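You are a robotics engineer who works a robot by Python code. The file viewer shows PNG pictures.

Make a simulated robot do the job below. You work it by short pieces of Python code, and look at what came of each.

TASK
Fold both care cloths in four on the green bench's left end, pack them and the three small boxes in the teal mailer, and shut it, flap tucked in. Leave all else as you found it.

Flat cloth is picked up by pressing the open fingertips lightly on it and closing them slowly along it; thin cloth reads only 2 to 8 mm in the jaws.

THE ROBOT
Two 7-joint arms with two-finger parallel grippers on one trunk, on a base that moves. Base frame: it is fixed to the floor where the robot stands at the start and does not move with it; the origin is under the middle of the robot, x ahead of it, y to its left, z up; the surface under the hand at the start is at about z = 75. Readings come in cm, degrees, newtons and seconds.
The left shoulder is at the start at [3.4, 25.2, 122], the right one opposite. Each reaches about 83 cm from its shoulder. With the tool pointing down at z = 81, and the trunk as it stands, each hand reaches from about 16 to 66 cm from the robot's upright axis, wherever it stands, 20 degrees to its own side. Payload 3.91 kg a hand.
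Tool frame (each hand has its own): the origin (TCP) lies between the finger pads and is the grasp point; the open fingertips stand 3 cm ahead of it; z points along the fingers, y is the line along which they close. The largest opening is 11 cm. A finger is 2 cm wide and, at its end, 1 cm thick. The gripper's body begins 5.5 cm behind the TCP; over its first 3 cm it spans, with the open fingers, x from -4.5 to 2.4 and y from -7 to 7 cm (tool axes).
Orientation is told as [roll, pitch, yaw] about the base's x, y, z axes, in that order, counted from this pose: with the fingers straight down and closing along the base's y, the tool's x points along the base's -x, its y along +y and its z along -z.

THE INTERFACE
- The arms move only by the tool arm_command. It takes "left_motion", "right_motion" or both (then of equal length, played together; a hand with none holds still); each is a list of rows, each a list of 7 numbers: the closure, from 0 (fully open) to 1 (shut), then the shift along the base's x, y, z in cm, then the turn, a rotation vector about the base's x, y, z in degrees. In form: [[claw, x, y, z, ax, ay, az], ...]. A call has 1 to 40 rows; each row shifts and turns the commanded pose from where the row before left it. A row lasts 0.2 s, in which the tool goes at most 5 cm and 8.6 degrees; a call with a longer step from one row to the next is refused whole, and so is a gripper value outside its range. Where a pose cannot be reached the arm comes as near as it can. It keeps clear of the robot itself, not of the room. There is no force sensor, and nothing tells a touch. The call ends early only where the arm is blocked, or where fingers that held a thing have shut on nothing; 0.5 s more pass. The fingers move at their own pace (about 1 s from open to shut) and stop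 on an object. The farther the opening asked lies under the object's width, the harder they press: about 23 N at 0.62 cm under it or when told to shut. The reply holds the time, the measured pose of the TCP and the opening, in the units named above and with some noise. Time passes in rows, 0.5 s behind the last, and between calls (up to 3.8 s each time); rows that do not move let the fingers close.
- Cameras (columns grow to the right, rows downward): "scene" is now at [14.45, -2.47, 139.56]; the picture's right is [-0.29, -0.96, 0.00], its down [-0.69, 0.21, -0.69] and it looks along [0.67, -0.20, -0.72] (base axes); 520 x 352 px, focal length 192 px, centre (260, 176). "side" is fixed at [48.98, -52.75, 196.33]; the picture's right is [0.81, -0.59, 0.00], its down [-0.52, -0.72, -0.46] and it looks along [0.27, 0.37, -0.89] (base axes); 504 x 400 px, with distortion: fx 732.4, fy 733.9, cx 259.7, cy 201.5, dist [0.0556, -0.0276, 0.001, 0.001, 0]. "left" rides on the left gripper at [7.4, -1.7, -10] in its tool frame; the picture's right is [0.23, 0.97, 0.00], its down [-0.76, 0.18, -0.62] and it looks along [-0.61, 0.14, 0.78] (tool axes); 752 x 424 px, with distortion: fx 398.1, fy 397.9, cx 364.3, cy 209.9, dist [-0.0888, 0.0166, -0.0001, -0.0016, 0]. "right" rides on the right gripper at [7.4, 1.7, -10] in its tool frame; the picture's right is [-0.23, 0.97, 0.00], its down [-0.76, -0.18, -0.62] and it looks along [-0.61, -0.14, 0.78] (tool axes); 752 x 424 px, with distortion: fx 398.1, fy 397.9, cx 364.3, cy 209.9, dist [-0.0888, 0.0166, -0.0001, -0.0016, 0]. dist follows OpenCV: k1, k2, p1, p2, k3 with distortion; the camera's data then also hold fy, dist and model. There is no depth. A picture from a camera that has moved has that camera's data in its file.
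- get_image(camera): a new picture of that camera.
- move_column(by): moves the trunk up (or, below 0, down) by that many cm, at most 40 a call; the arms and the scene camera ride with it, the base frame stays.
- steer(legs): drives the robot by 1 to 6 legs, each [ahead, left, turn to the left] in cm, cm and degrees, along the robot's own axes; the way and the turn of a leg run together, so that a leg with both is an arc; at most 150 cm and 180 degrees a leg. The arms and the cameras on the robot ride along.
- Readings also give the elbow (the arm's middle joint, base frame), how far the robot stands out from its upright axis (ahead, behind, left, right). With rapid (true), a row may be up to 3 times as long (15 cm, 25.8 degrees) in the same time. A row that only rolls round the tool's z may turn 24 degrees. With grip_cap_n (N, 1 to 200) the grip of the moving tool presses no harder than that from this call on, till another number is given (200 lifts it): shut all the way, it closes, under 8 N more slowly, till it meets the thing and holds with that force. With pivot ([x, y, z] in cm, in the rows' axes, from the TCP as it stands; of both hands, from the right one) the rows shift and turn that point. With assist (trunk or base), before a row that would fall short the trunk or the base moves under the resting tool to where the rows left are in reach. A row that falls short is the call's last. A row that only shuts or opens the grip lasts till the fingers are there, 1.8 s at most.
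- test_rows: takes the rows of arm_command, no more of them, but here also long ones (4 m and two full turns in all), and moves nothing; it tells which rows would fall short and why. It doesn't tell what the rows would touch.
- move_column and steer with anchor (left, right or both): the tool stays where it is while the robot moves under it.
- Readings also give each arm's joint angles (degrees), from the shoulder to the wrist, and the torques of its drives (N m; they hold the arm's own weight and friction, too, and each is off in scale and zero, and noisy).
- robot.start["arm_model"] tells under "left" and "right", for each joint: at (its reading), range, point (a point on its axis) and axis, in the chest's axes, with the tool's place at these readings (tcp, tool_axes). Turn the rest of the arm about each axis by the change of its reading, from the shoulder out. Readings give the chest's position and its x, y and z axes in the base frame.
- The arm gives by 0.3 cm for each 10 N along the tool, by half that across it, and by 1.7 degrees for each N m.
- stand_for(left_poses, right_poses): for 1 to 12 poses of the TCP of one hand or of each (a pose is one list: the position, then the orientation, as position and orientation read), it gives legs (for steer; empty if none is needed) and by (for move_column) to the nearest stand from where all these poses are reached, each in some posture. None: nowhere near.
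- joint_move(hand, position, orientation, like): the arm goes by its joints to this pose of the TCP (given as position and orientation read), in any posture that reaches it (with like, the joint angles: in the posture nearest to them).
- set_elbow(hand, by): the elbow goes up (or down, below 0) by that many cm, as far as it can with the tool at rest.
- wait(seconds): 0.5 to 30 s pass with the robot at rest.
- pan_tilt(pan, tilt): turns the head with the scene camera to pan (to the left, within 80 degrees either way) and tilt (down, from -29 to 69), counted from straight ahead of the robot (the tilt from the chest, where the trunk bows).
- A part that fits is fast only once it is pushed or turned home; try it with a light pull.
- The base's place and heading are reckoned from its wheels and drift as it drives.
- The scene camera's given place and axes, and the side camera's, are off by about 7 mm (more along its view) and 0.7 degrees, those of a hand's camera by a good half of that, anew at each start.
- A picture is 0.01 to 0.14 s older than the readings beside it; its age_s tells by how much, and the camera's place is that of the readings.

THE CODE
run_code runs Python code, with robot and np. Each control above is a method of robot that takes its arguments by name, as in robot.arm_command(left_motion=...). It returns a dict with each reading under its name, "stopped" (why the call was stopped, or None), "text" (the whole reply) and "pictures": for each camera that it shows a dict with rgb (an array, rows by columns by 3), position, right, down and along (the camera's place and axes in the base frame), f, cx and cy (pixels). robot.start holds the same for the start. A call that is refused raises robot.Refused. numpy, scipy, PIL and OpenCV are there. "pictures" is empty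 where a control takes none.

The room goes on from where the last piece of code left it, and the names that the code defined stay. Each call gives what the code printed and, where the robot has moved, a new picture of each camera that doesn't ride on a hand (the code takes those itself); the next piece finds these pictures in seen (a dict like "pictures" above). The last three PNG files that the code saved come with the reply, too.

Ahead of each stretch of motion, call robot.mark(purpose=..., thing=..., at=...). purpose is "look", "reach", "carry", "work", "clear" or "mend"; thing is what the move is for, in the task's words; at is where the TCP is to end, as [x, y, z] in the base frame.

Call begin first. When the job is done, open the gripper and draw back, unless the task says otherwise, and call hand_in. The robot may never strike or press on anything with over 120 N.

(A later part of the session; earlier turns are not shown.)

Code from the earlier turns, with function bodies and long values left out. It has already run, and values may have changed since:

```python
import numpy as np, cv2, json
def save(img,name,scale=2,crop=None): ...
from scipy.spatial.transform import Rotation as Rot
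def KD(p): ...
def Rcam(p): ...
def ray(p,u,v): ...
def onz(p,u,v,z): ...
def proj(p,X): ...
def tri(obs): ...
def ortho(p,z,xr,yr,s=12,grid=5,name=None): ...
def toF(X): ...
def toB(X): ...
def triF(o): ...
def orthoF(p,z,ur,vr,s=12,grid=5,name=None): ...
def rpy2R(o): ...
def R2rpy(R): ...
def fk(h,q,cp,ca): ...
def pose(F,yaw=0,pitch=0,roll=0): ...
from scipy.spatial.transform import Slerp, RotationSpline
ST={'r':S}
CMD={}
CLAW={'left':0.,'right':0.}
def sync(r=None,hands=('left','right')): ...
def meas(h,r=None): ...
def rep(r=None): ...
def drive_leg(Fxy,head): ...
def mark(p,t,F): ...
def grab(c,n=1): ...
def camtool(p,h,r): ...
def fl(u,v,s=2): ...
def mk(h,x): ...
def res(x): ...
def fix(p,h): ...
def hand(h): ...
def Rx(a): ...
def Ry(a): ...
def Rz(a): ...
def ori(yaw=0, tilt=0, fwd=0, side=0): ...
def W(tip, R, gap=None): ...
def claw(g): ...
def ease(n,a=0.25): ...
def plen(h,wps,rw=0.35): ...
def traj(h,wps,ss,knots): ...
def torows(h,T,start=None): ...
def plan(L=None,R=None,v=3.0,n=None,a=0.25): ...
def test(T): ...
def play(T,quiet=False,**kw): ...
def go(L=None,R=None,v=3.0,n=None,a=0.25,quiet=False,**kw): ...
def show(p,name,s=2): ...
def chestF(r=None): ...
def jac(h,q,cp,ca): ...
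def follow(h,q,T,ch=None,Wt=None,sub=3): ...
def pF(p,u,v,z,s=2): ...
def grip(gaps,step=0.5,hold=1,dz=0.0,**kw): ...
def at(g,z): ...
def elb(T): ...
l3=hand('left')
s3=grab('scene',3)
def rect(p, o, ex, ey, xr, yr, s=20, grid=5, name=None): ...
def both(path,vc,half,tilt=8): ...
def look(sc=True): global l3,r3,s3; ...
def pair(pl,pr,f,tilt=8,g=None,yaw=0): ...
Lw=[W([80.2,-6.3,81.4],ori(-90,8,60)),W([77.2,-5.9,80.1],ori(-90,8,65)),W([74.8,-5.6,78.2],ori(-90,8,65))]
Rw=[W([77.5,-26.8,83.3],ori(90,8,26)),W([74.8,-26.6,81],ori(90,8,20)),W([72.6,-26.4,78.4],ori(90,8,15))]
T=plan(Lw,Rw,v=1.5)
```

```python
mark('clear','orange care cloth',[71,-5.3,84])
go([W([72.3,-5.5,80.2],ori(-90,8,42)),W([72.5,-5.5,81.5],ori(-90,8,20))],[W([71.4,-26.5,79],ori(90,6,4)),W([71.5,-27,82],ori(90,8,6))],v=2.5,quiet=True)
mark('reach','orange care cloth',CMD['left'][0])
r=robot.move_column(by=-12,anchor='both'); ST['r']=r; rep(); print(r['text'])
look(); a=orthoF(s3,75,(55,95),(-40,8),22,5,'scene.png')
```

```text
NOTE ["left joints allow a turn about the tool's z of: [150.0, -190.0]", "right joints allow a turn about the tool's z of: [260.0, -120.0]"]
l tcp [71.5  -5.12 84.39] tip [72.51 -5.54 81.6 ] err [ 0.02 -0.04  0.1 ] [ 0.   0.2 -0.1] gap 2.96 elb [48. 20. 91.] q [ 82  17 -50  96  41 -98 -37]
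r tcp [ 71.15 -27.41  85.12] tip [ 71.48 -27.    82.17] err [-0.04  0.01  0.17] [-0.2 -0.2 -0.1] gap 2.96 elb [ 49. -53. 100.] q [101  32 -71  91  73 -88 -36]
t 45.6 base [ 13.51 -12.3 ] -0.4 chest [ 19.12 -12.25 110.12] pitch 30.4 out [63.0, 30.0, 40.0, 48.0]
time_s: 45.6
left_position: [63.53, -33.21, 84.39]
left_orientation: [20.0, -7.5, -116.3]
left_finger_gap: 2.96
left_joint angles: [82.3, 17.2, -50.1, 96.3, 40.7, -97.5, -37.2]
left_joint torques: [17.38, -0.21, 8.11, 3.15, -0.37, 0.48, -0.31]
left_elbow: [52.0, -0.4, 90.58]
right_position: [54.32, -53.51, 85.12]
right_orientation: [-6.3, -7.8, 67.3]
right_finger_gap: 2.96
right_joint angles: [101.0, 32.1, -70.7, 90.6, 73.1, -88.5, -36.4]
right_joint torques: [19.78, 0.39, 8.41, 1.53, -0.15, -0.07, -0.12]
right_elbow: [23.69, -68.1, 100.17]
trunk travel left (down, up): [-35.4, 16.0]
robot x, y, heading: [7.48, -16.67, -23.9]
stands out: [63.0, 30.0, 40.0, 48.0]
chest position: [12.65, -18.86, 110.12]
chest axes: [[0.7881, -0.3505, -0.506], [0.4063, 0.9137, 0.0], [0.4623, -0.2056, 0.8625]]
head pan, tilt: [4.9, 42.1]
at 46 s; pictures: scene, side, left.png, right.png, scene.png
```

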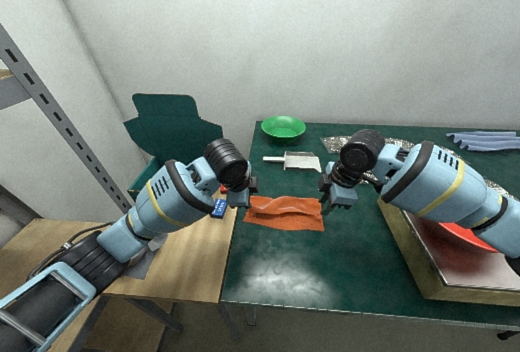

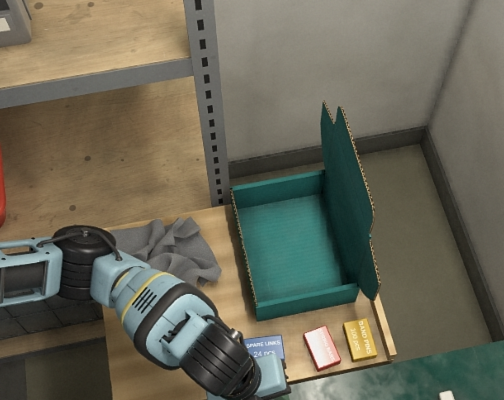

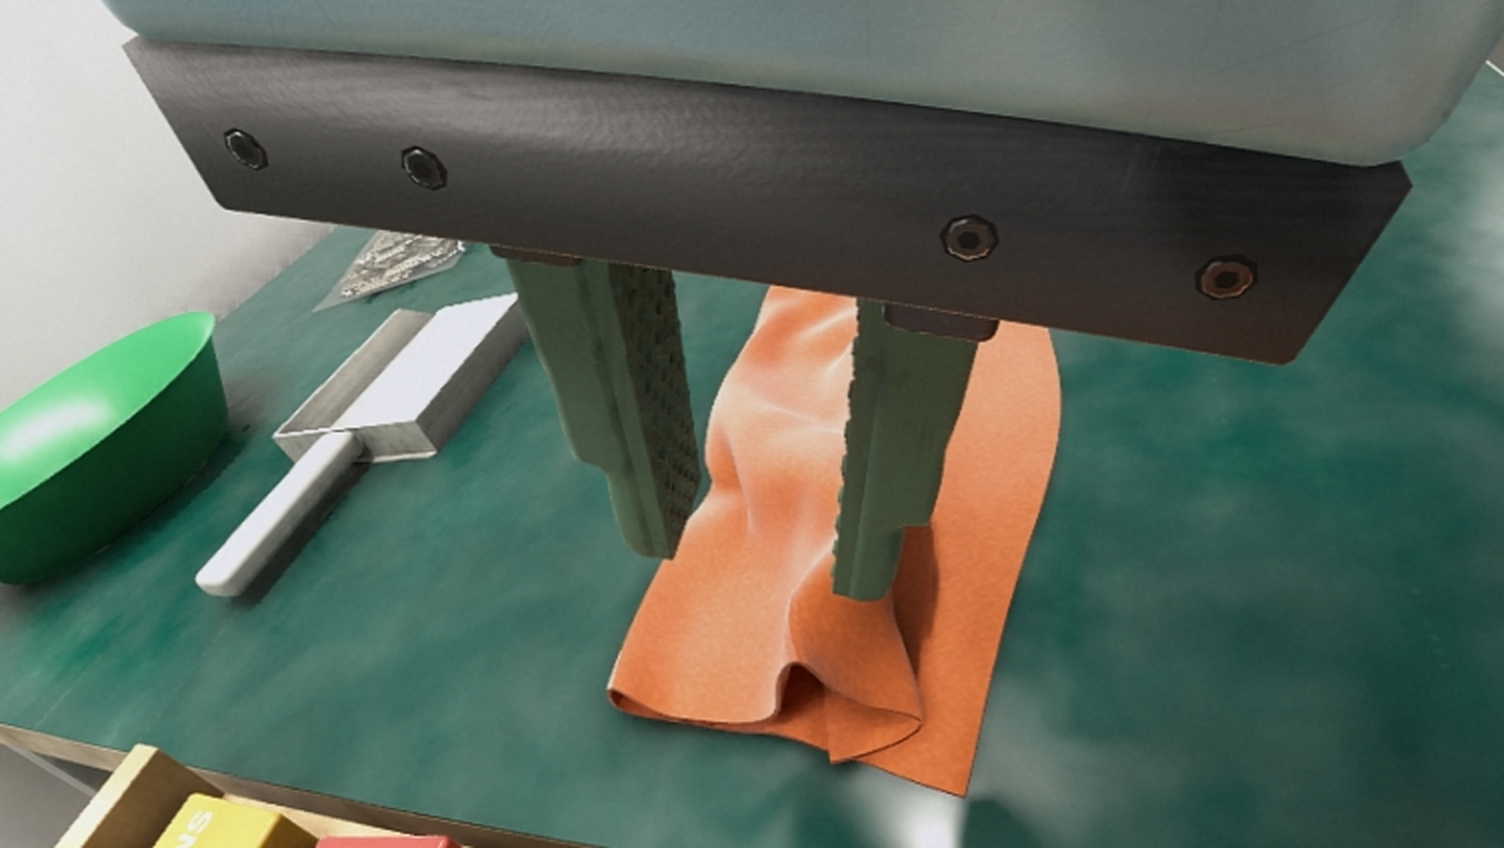

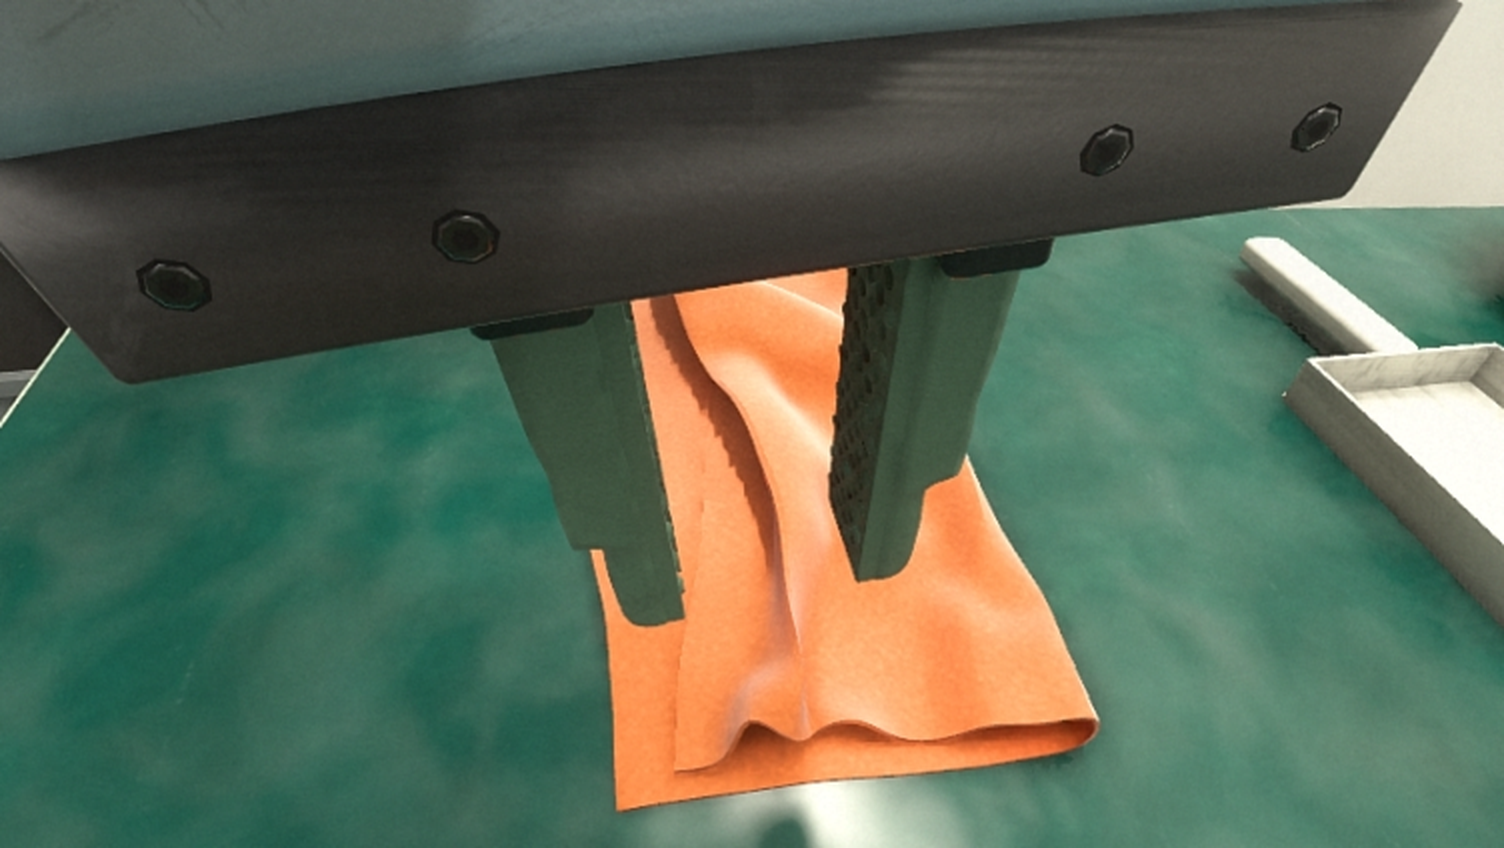

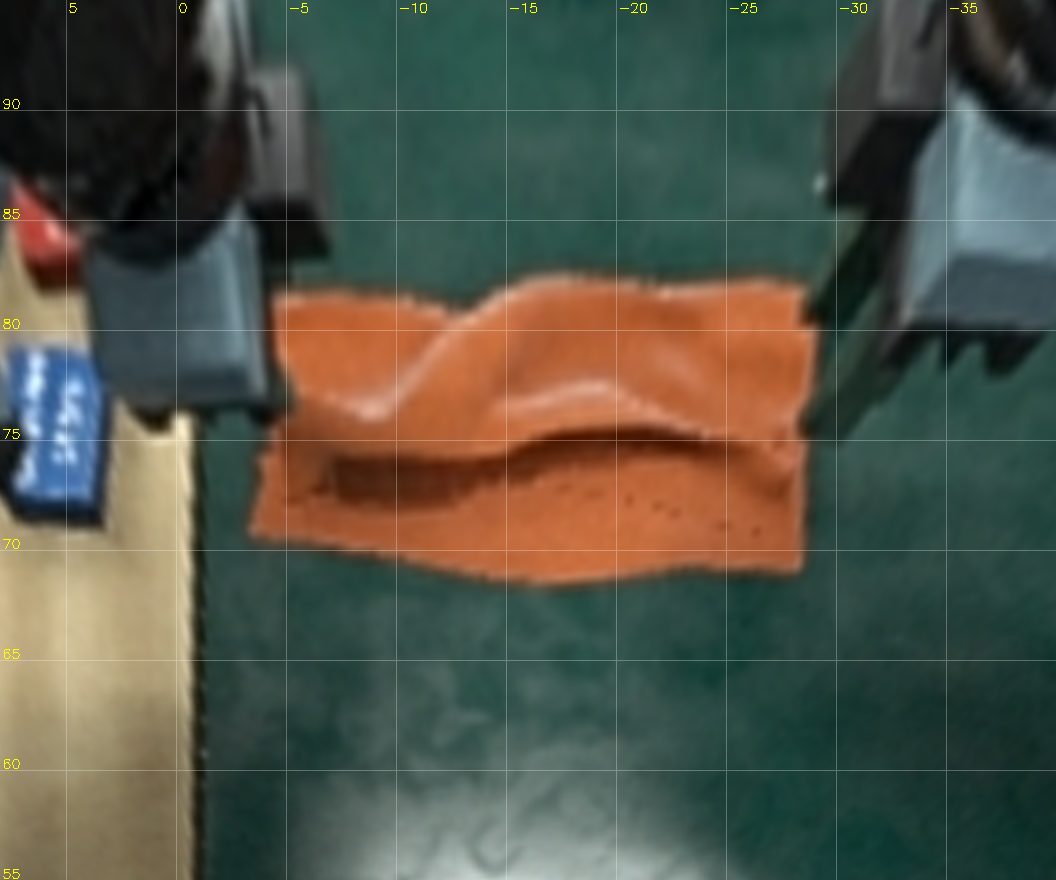

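```python
s3=grab('scene',8); l3=fix(grab('left',3),'left'); r3=fix(grab('right',3),'right')
save(s3['rgb'],'scene.png',12,(235,185,335,240))
save(l3['rgb'][::-1,::-1],'left.png',5,(290,220,540,410))
a=orthoF(r3,75.5,(66,85),(-31,-8),50,1,'o2.png')
print('corner L top',pF(l3,830,765,75.2),'hem',pF(l3,920,722,76),pF(l3,920,722,76.5),'ridge',pF(l3,795,662,77),'fold',pF(l3,610,692,75.6),'bottom',pF(l3,966,797,75.1))
```

```text
corner L top [72.68 -3.93 75.2 ] hem [70.49 -4.7  76.  ] [70.37 -4.43 76.5 ] ridge [73.33 -5.53 77.  ] fold [79.08 -5.27 75.6 ] bottom [69.54 -3.46 75.1 ]
at 46 s; pictures: scene.png, left.png, o2.png
```

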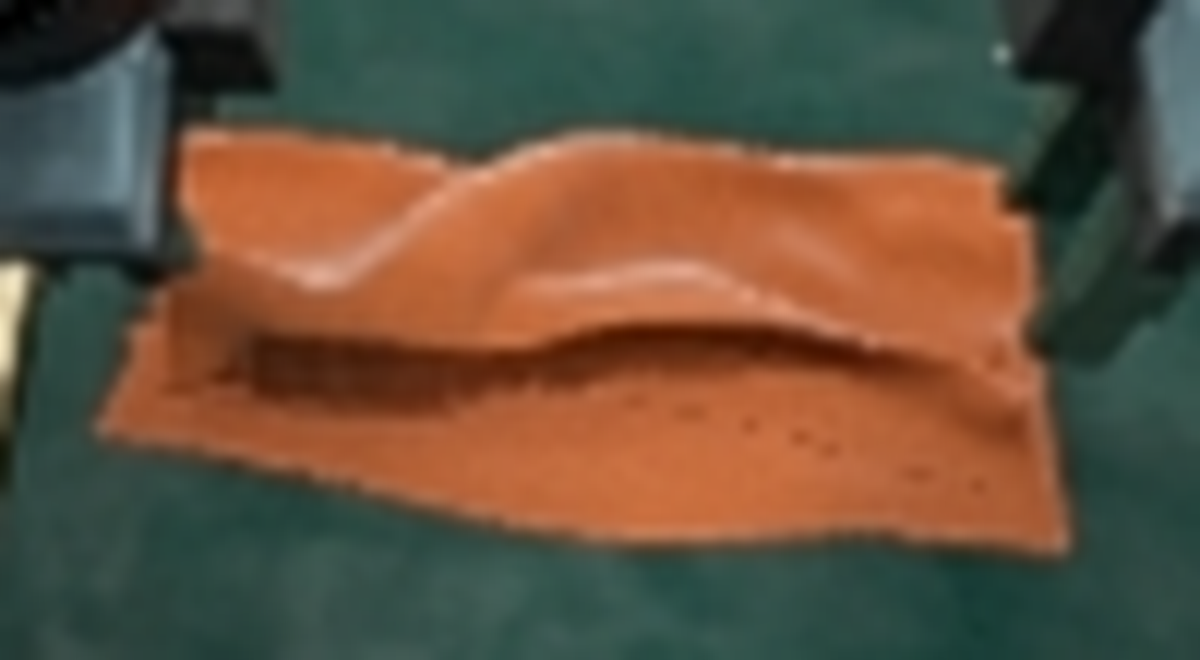

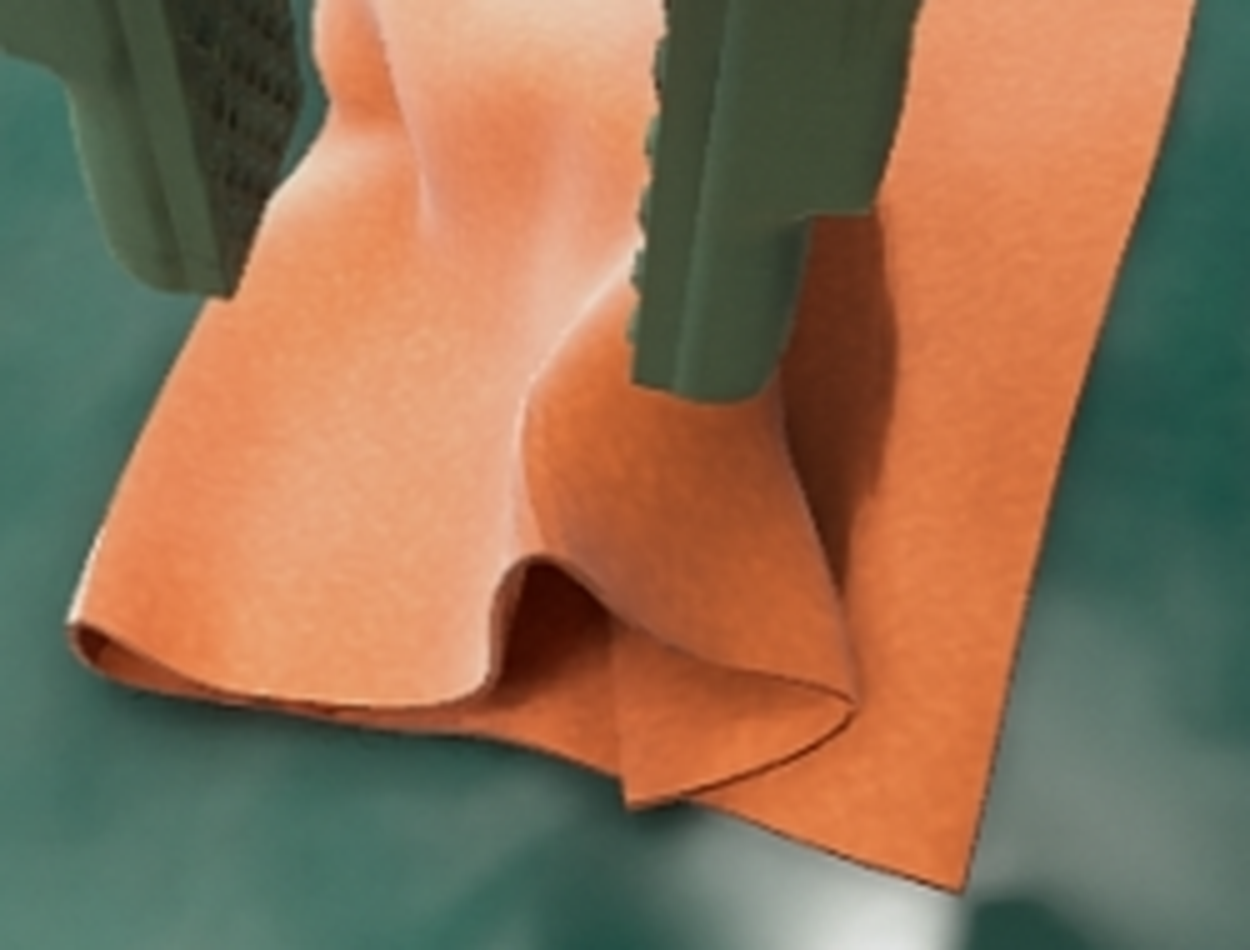

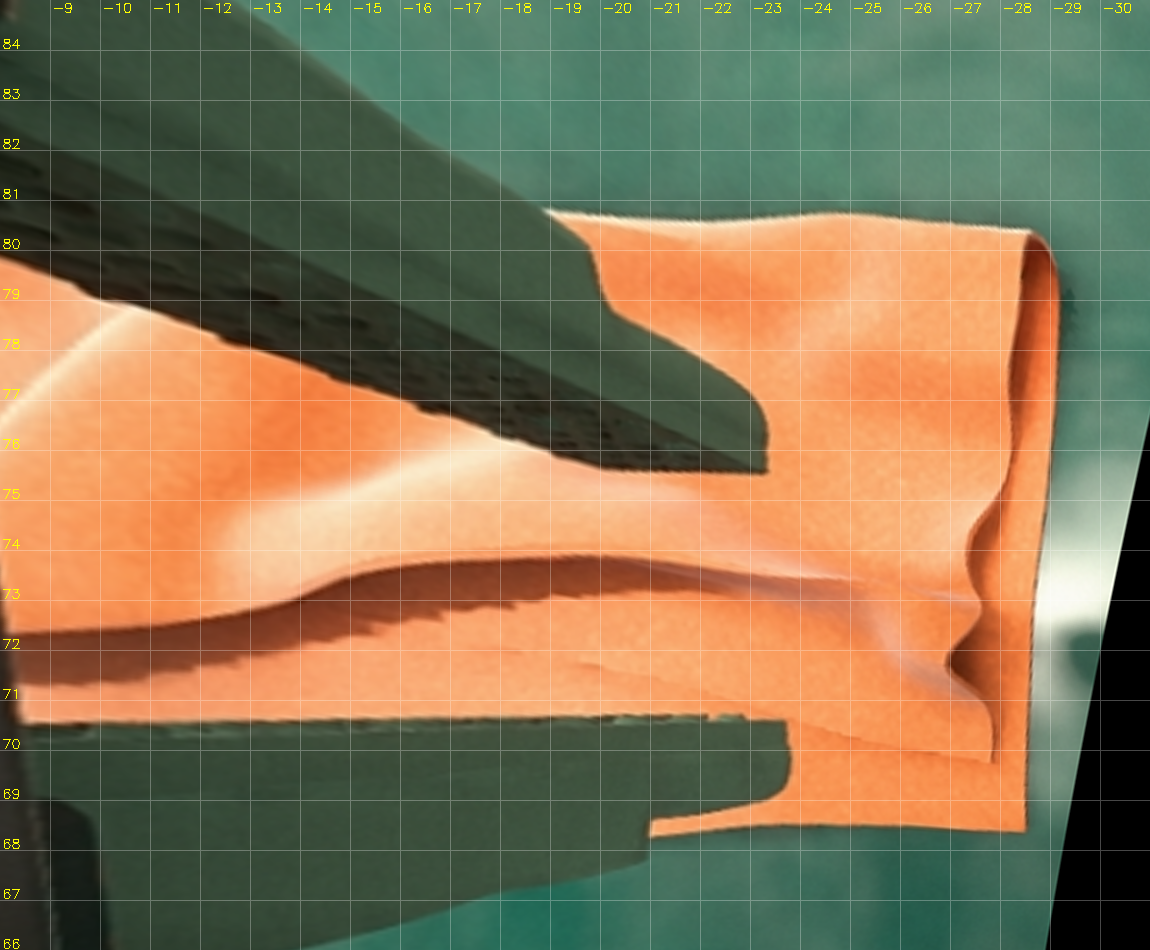

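```python
RS=ori(90,3,0)
T=plan(None,[W([74.6,-19,80],RS,4.4),W([74.8,-17.8,77.2],RS),W([75.1,-17.8,75.5],RS)],v=2); test(T); elb(T)
mark('mend','orange care cloth',[75.1,-17.8,78.5])
play(T)
look(); a=orthoF(s3,75,(55,95),(-40,8),22,5,'scene.png')
```

```text
test 9 rows: every row is in reach
r 0 elb [ 49. -52. 100.] wr [ 70. -29. 104.] q [101.  30. -71.  88.  73. -89. -37.] e 0.0
r 1 elb [ 50. -50. 100.] wr [ 71. -27. 104.] q [102.  26. -72.  84.  73. -90. -37.] e 0.0
r 3 elb [ 52. -45. 101.] wr [ 73. -23. 103.] q [104.  18. -73.  73.  73. -91. -38.] e 0.0
r 4 elb [ 53. -43. 101.] wr [ 74. -21. 102.] q [104.  14. -74.  68.  73. -91. -39.] e 0.0
r 5 elb [ 53. -41. 101.] wr [ 75. -20. 102.] q [104.  11. -75.  65.  73. -91. -40.] e 0.0
r 7 elb [ 52. -40.  99.] wr [ 75. -19.  98.] q [102.   9. -76.  60.  71. -88. -42.] e 0.0
r 8 elb [ 52. -40.  99.] wr [ 75. -19.  97.] q [102.   9. -77.  59.  71. -87. -42.] e 0.0
l tcp [71.45 -5.12 84.32] tip [72.45 -5.53 81.53] err [-0.04 -0.03  0.03] [ 0.   0.2 -0.1] gap 2.96 elb [48. 20. 91.] q [ 82  17 -50  96  41 -97 -37]
r tcp [ 75.03 -17.92  78.56] tip [ 75.02 -17.76  75.56] err [-0.07  0.04  0.06] [0.1 0.1 0.3] gap 4.26 elb [ 52. -40.  99.] q [101   8 -75  59  70 -88 -43]
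t 47.8 base [ 13.51 -12.3 ] -0.4 chest [ 19.11 -12.26 110.12] pitch 30.4 out [67.0, 30.0, 40.0, 35.0]
NOTE ["right joints allow a turn about the tool's z of: [220.0, -130.0]"]
at 48 s; pictures: scene, side, left.png, right.png, scene.png
```

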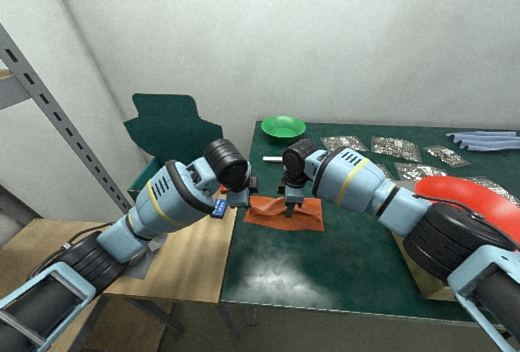

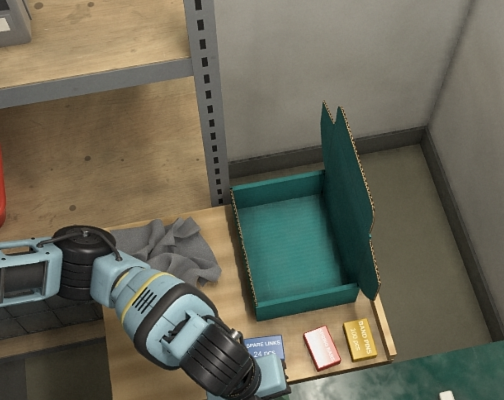

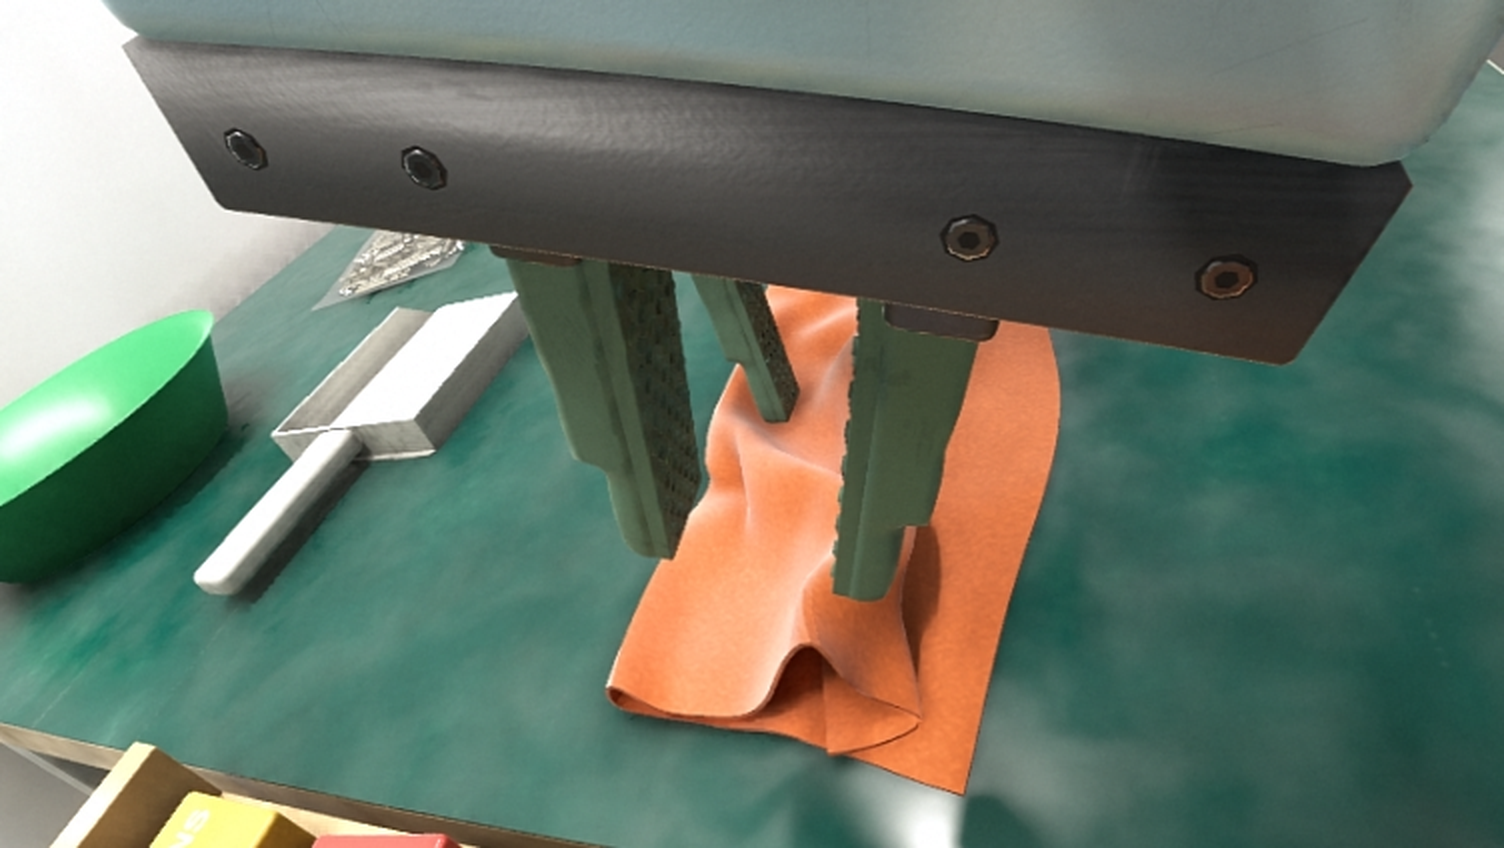

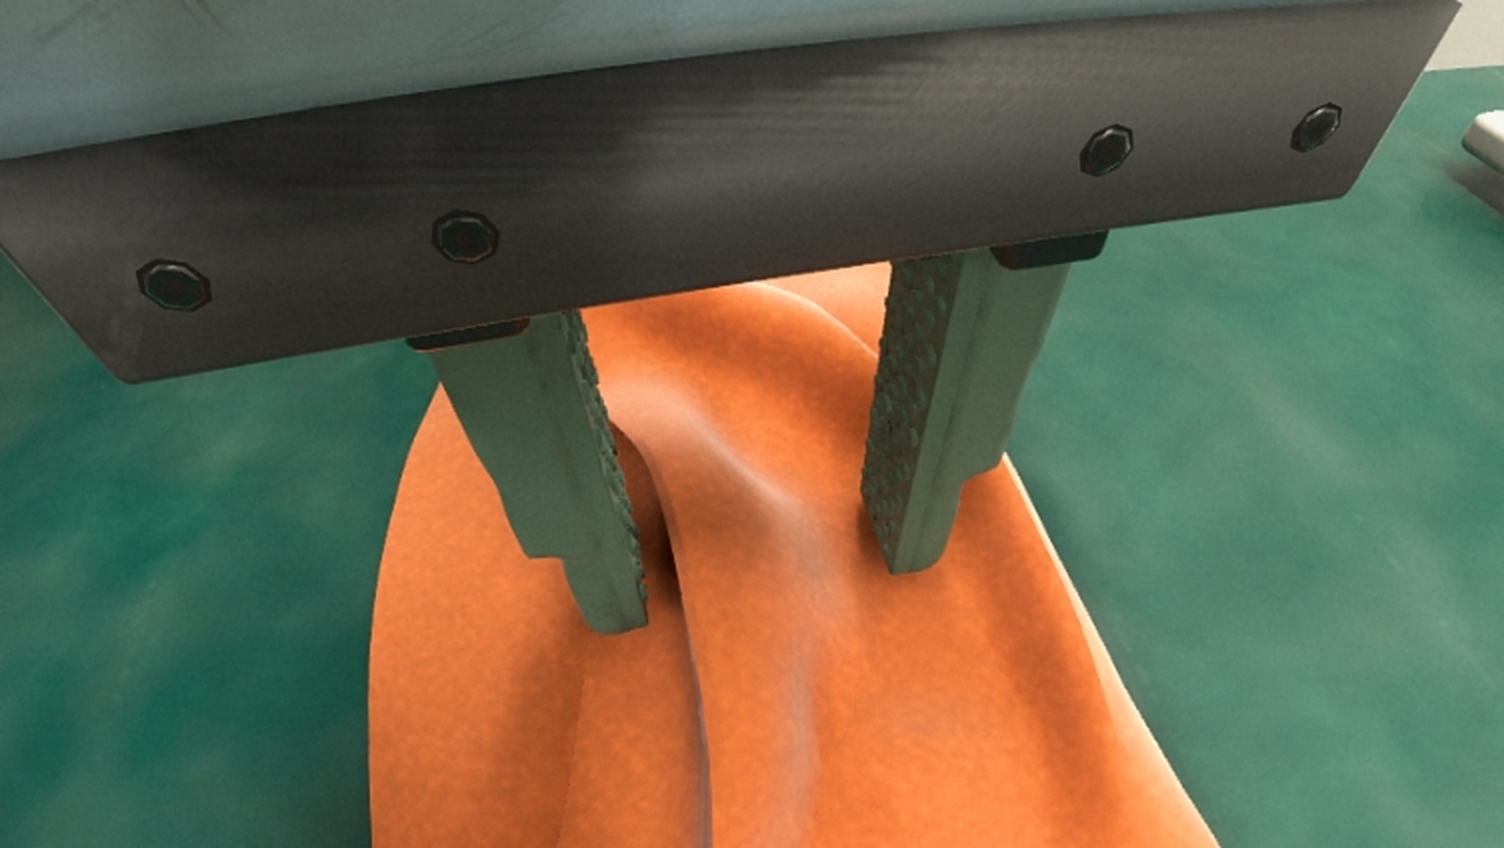

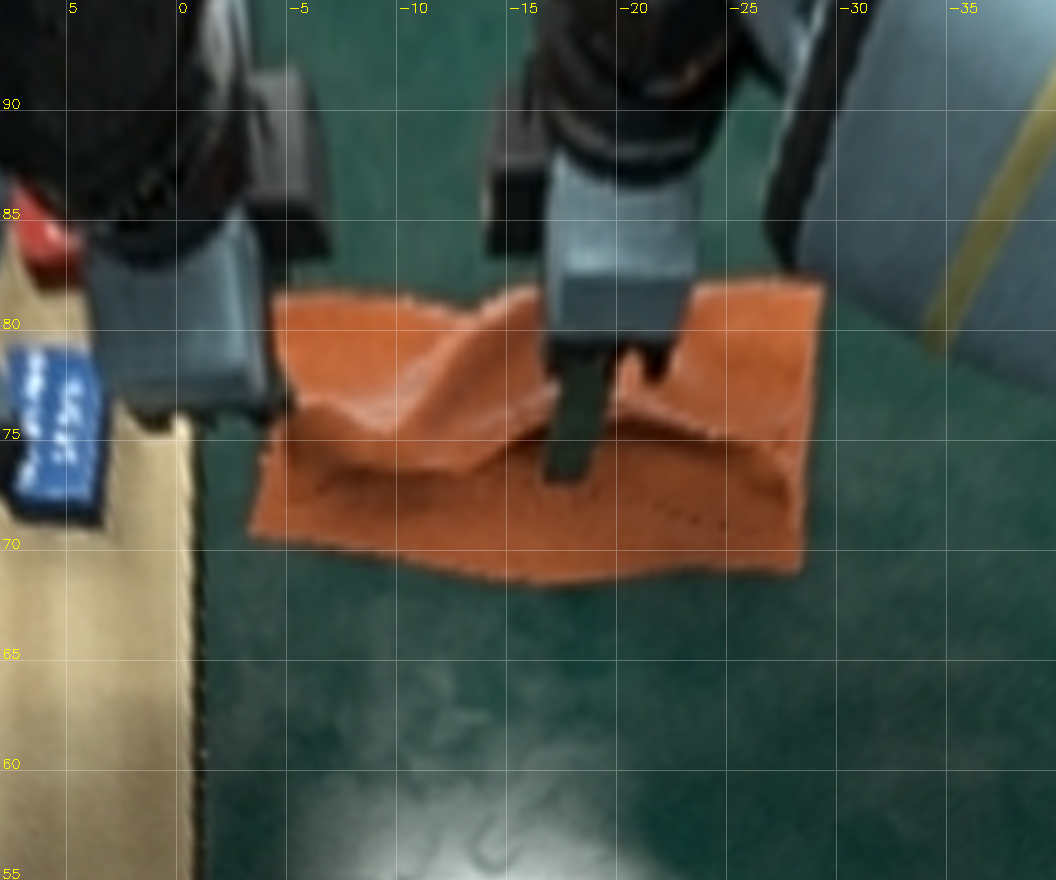

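```python
def seq(h,items):
    # items: list of (tip,R,gap,n) linear pieces
    p,R=CMD[h]; t=p+3*R[:,2]; c=CLAW[h]; T=[]
    for tip,Q,g,n in items:
        tip=np.array(tip,float); c1=c if g is None else claw(g); sl=Slerp([0,1],Rot.from_matrix([R,Q]))
        for i in range(1,n+1):
            s=i/n; Ri=sl(s).as_matrix(); T.append((t+(tip-t)*s-3*Ri[:,2],Ri,c+(c1-c)*s))
        t,R,c=tip,Q,c1
    return T
mark('mend','orange care cloth',[73.4,-17.8,78.3])
play({'right':seq('right',[([75.1,-17.8,75.33],RS,None,1),([73.4,-17.8,75.33],RS,8.3,7)])})
look(); a=orthoF(s3,75,(55,95),(-40,8),22,5,'scene.png')
```

```text
l tcp [71.45 -5.12 84.31] tip [72.45 -5.53 81.51] err [-0.04 -0.03  0.02] [ 0.   0.3 -0.1] gap 2.96 elb [48. 20. 91.] q [ 82  17 -50  96  41 -97 -37]
r tcp [ 73.38 -17.94  78.48] tip [ 73.38 -17.78  75.48] err [-0.02  0.02  0.15] [ 0.  -0.1 -0. ] gap 8.29 elb [ 52. -41.  98.] q [100  11 -75  66  69 -89 -39]
t 50.1 base [ 13.51 -12.3 ] -0.4 chest [ 19.11 -12.25 110.12] pitch 30.4 out [65.0, 30.0, 40.0, 36.0]
NOTE ["right joints allow a turn about the tool's z of: [240.0, -130.0]"]
at 50 s; pictures: scene, side, left.png, right.png, scene.png
```

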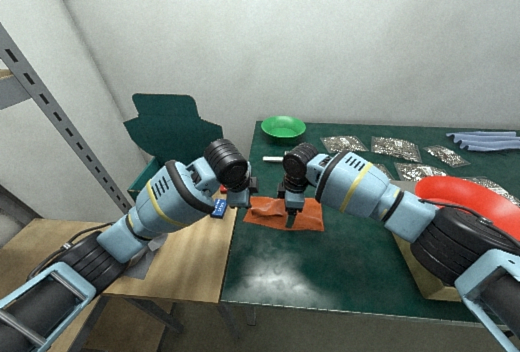

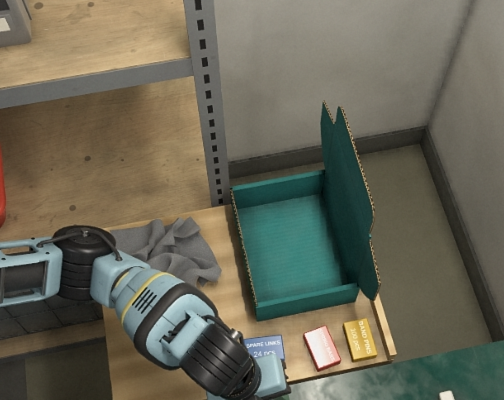

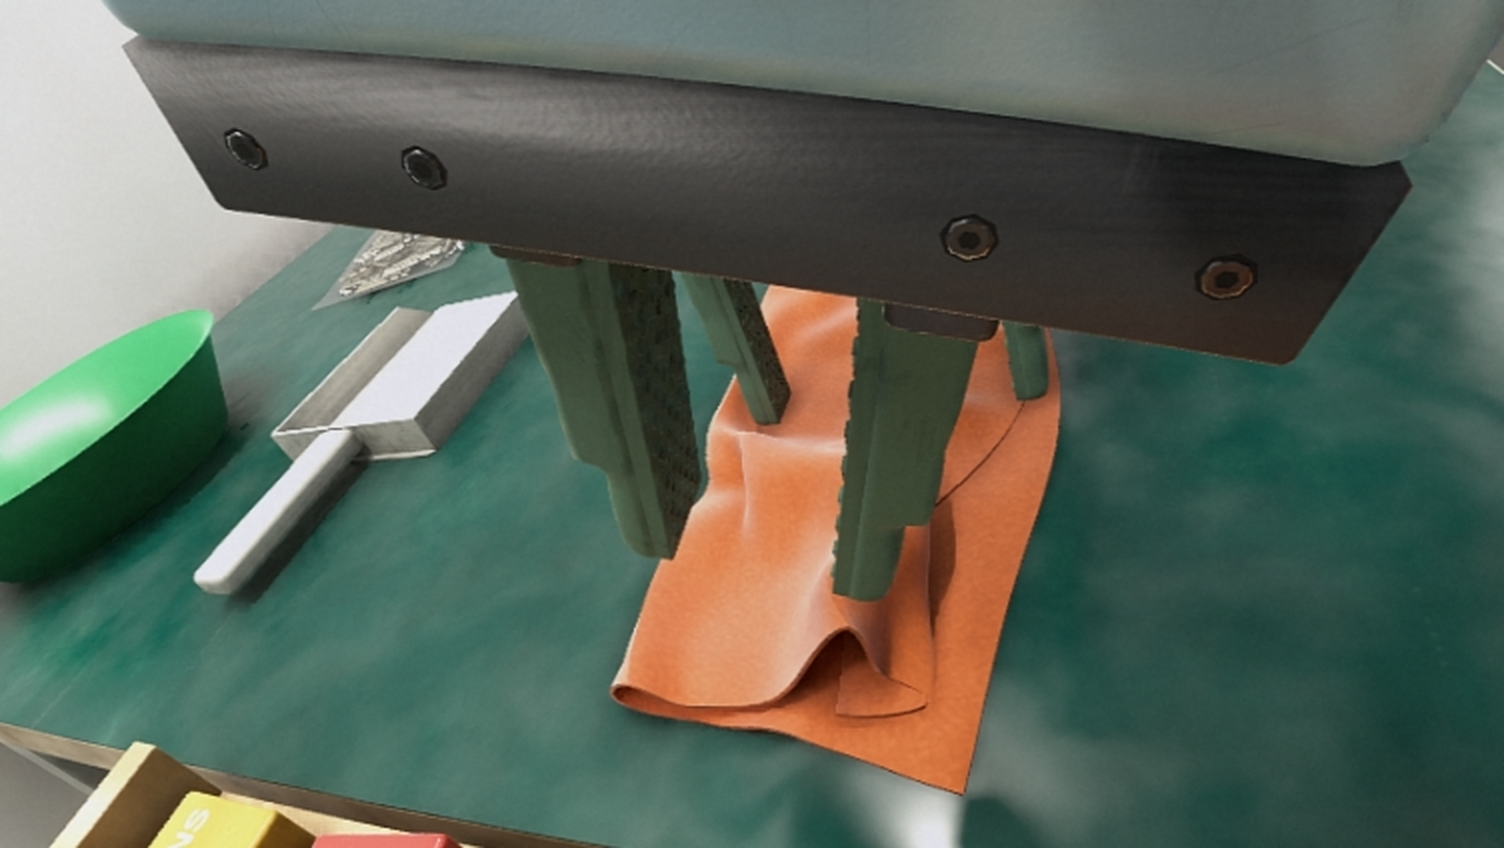

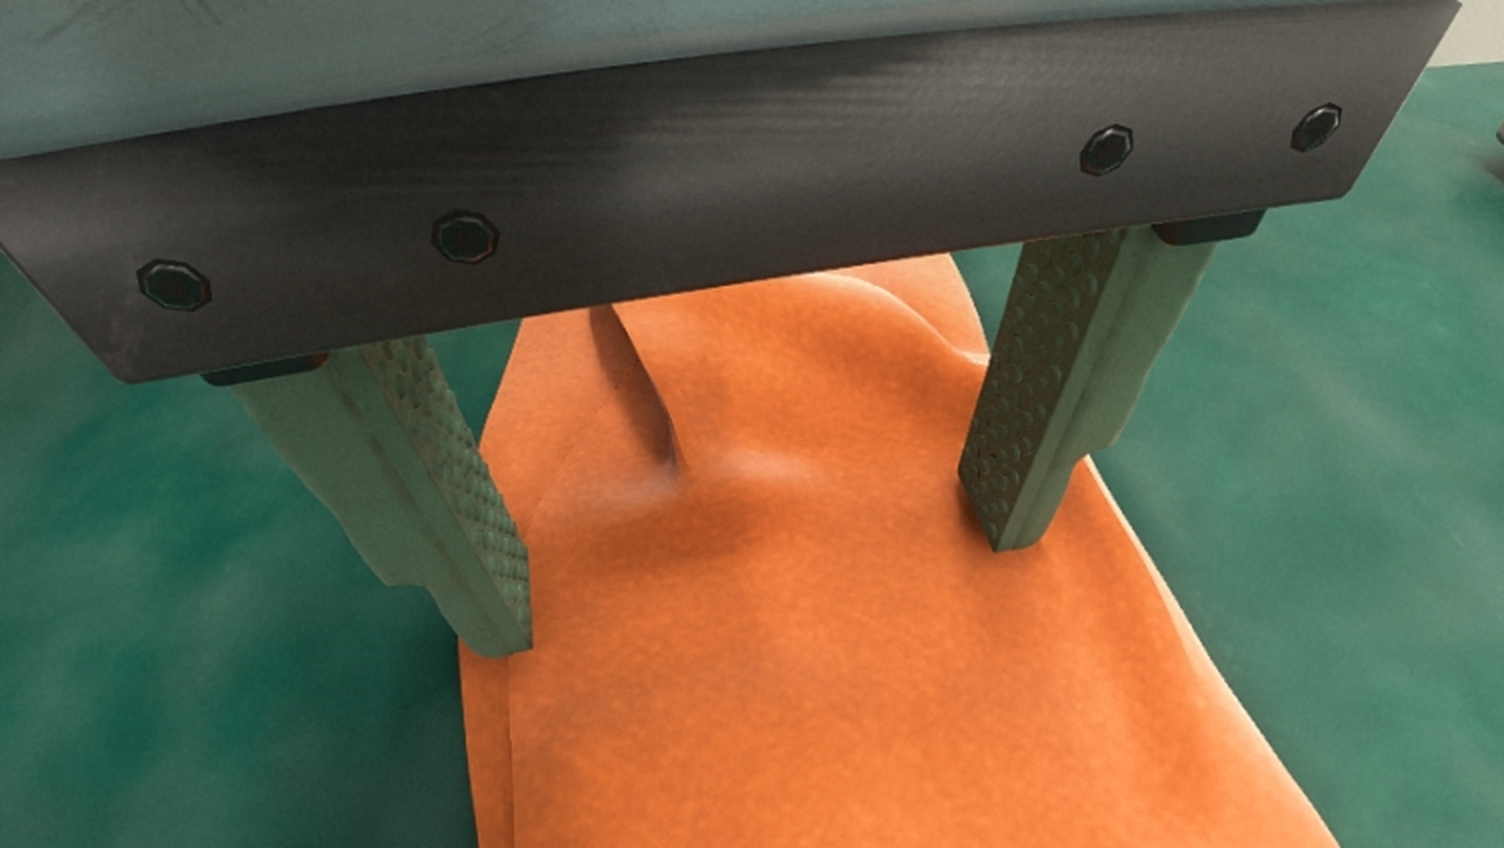

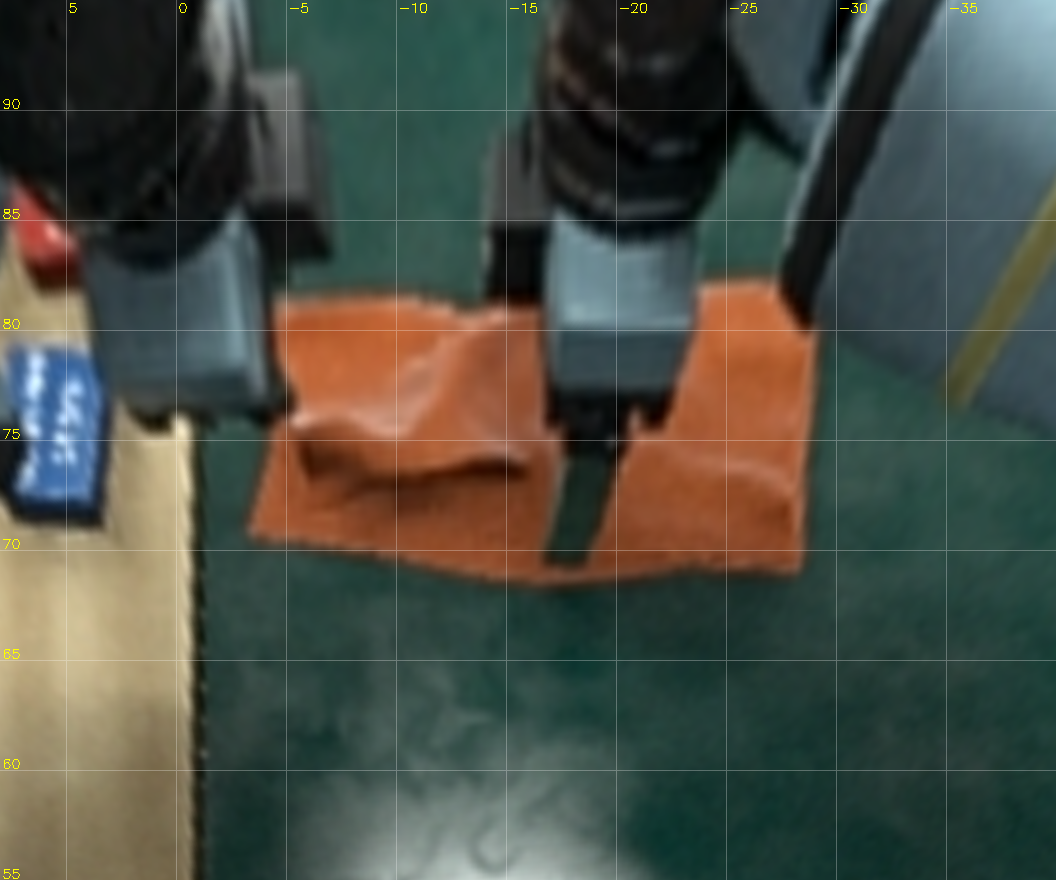

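```python
a=orthoF(r3,75.4,(66,84),(-24,-4),50,1,'o1.png')
a=orthoF(l3,75.2,(66,84),(-22,-2),50,1,'o2.png')
save(l3['rgb'][::-1,::-1],'left.png',5,(290,180,540,410))
```

```text
at 50 s; pictures: o1.png, o2.png, left.png
```

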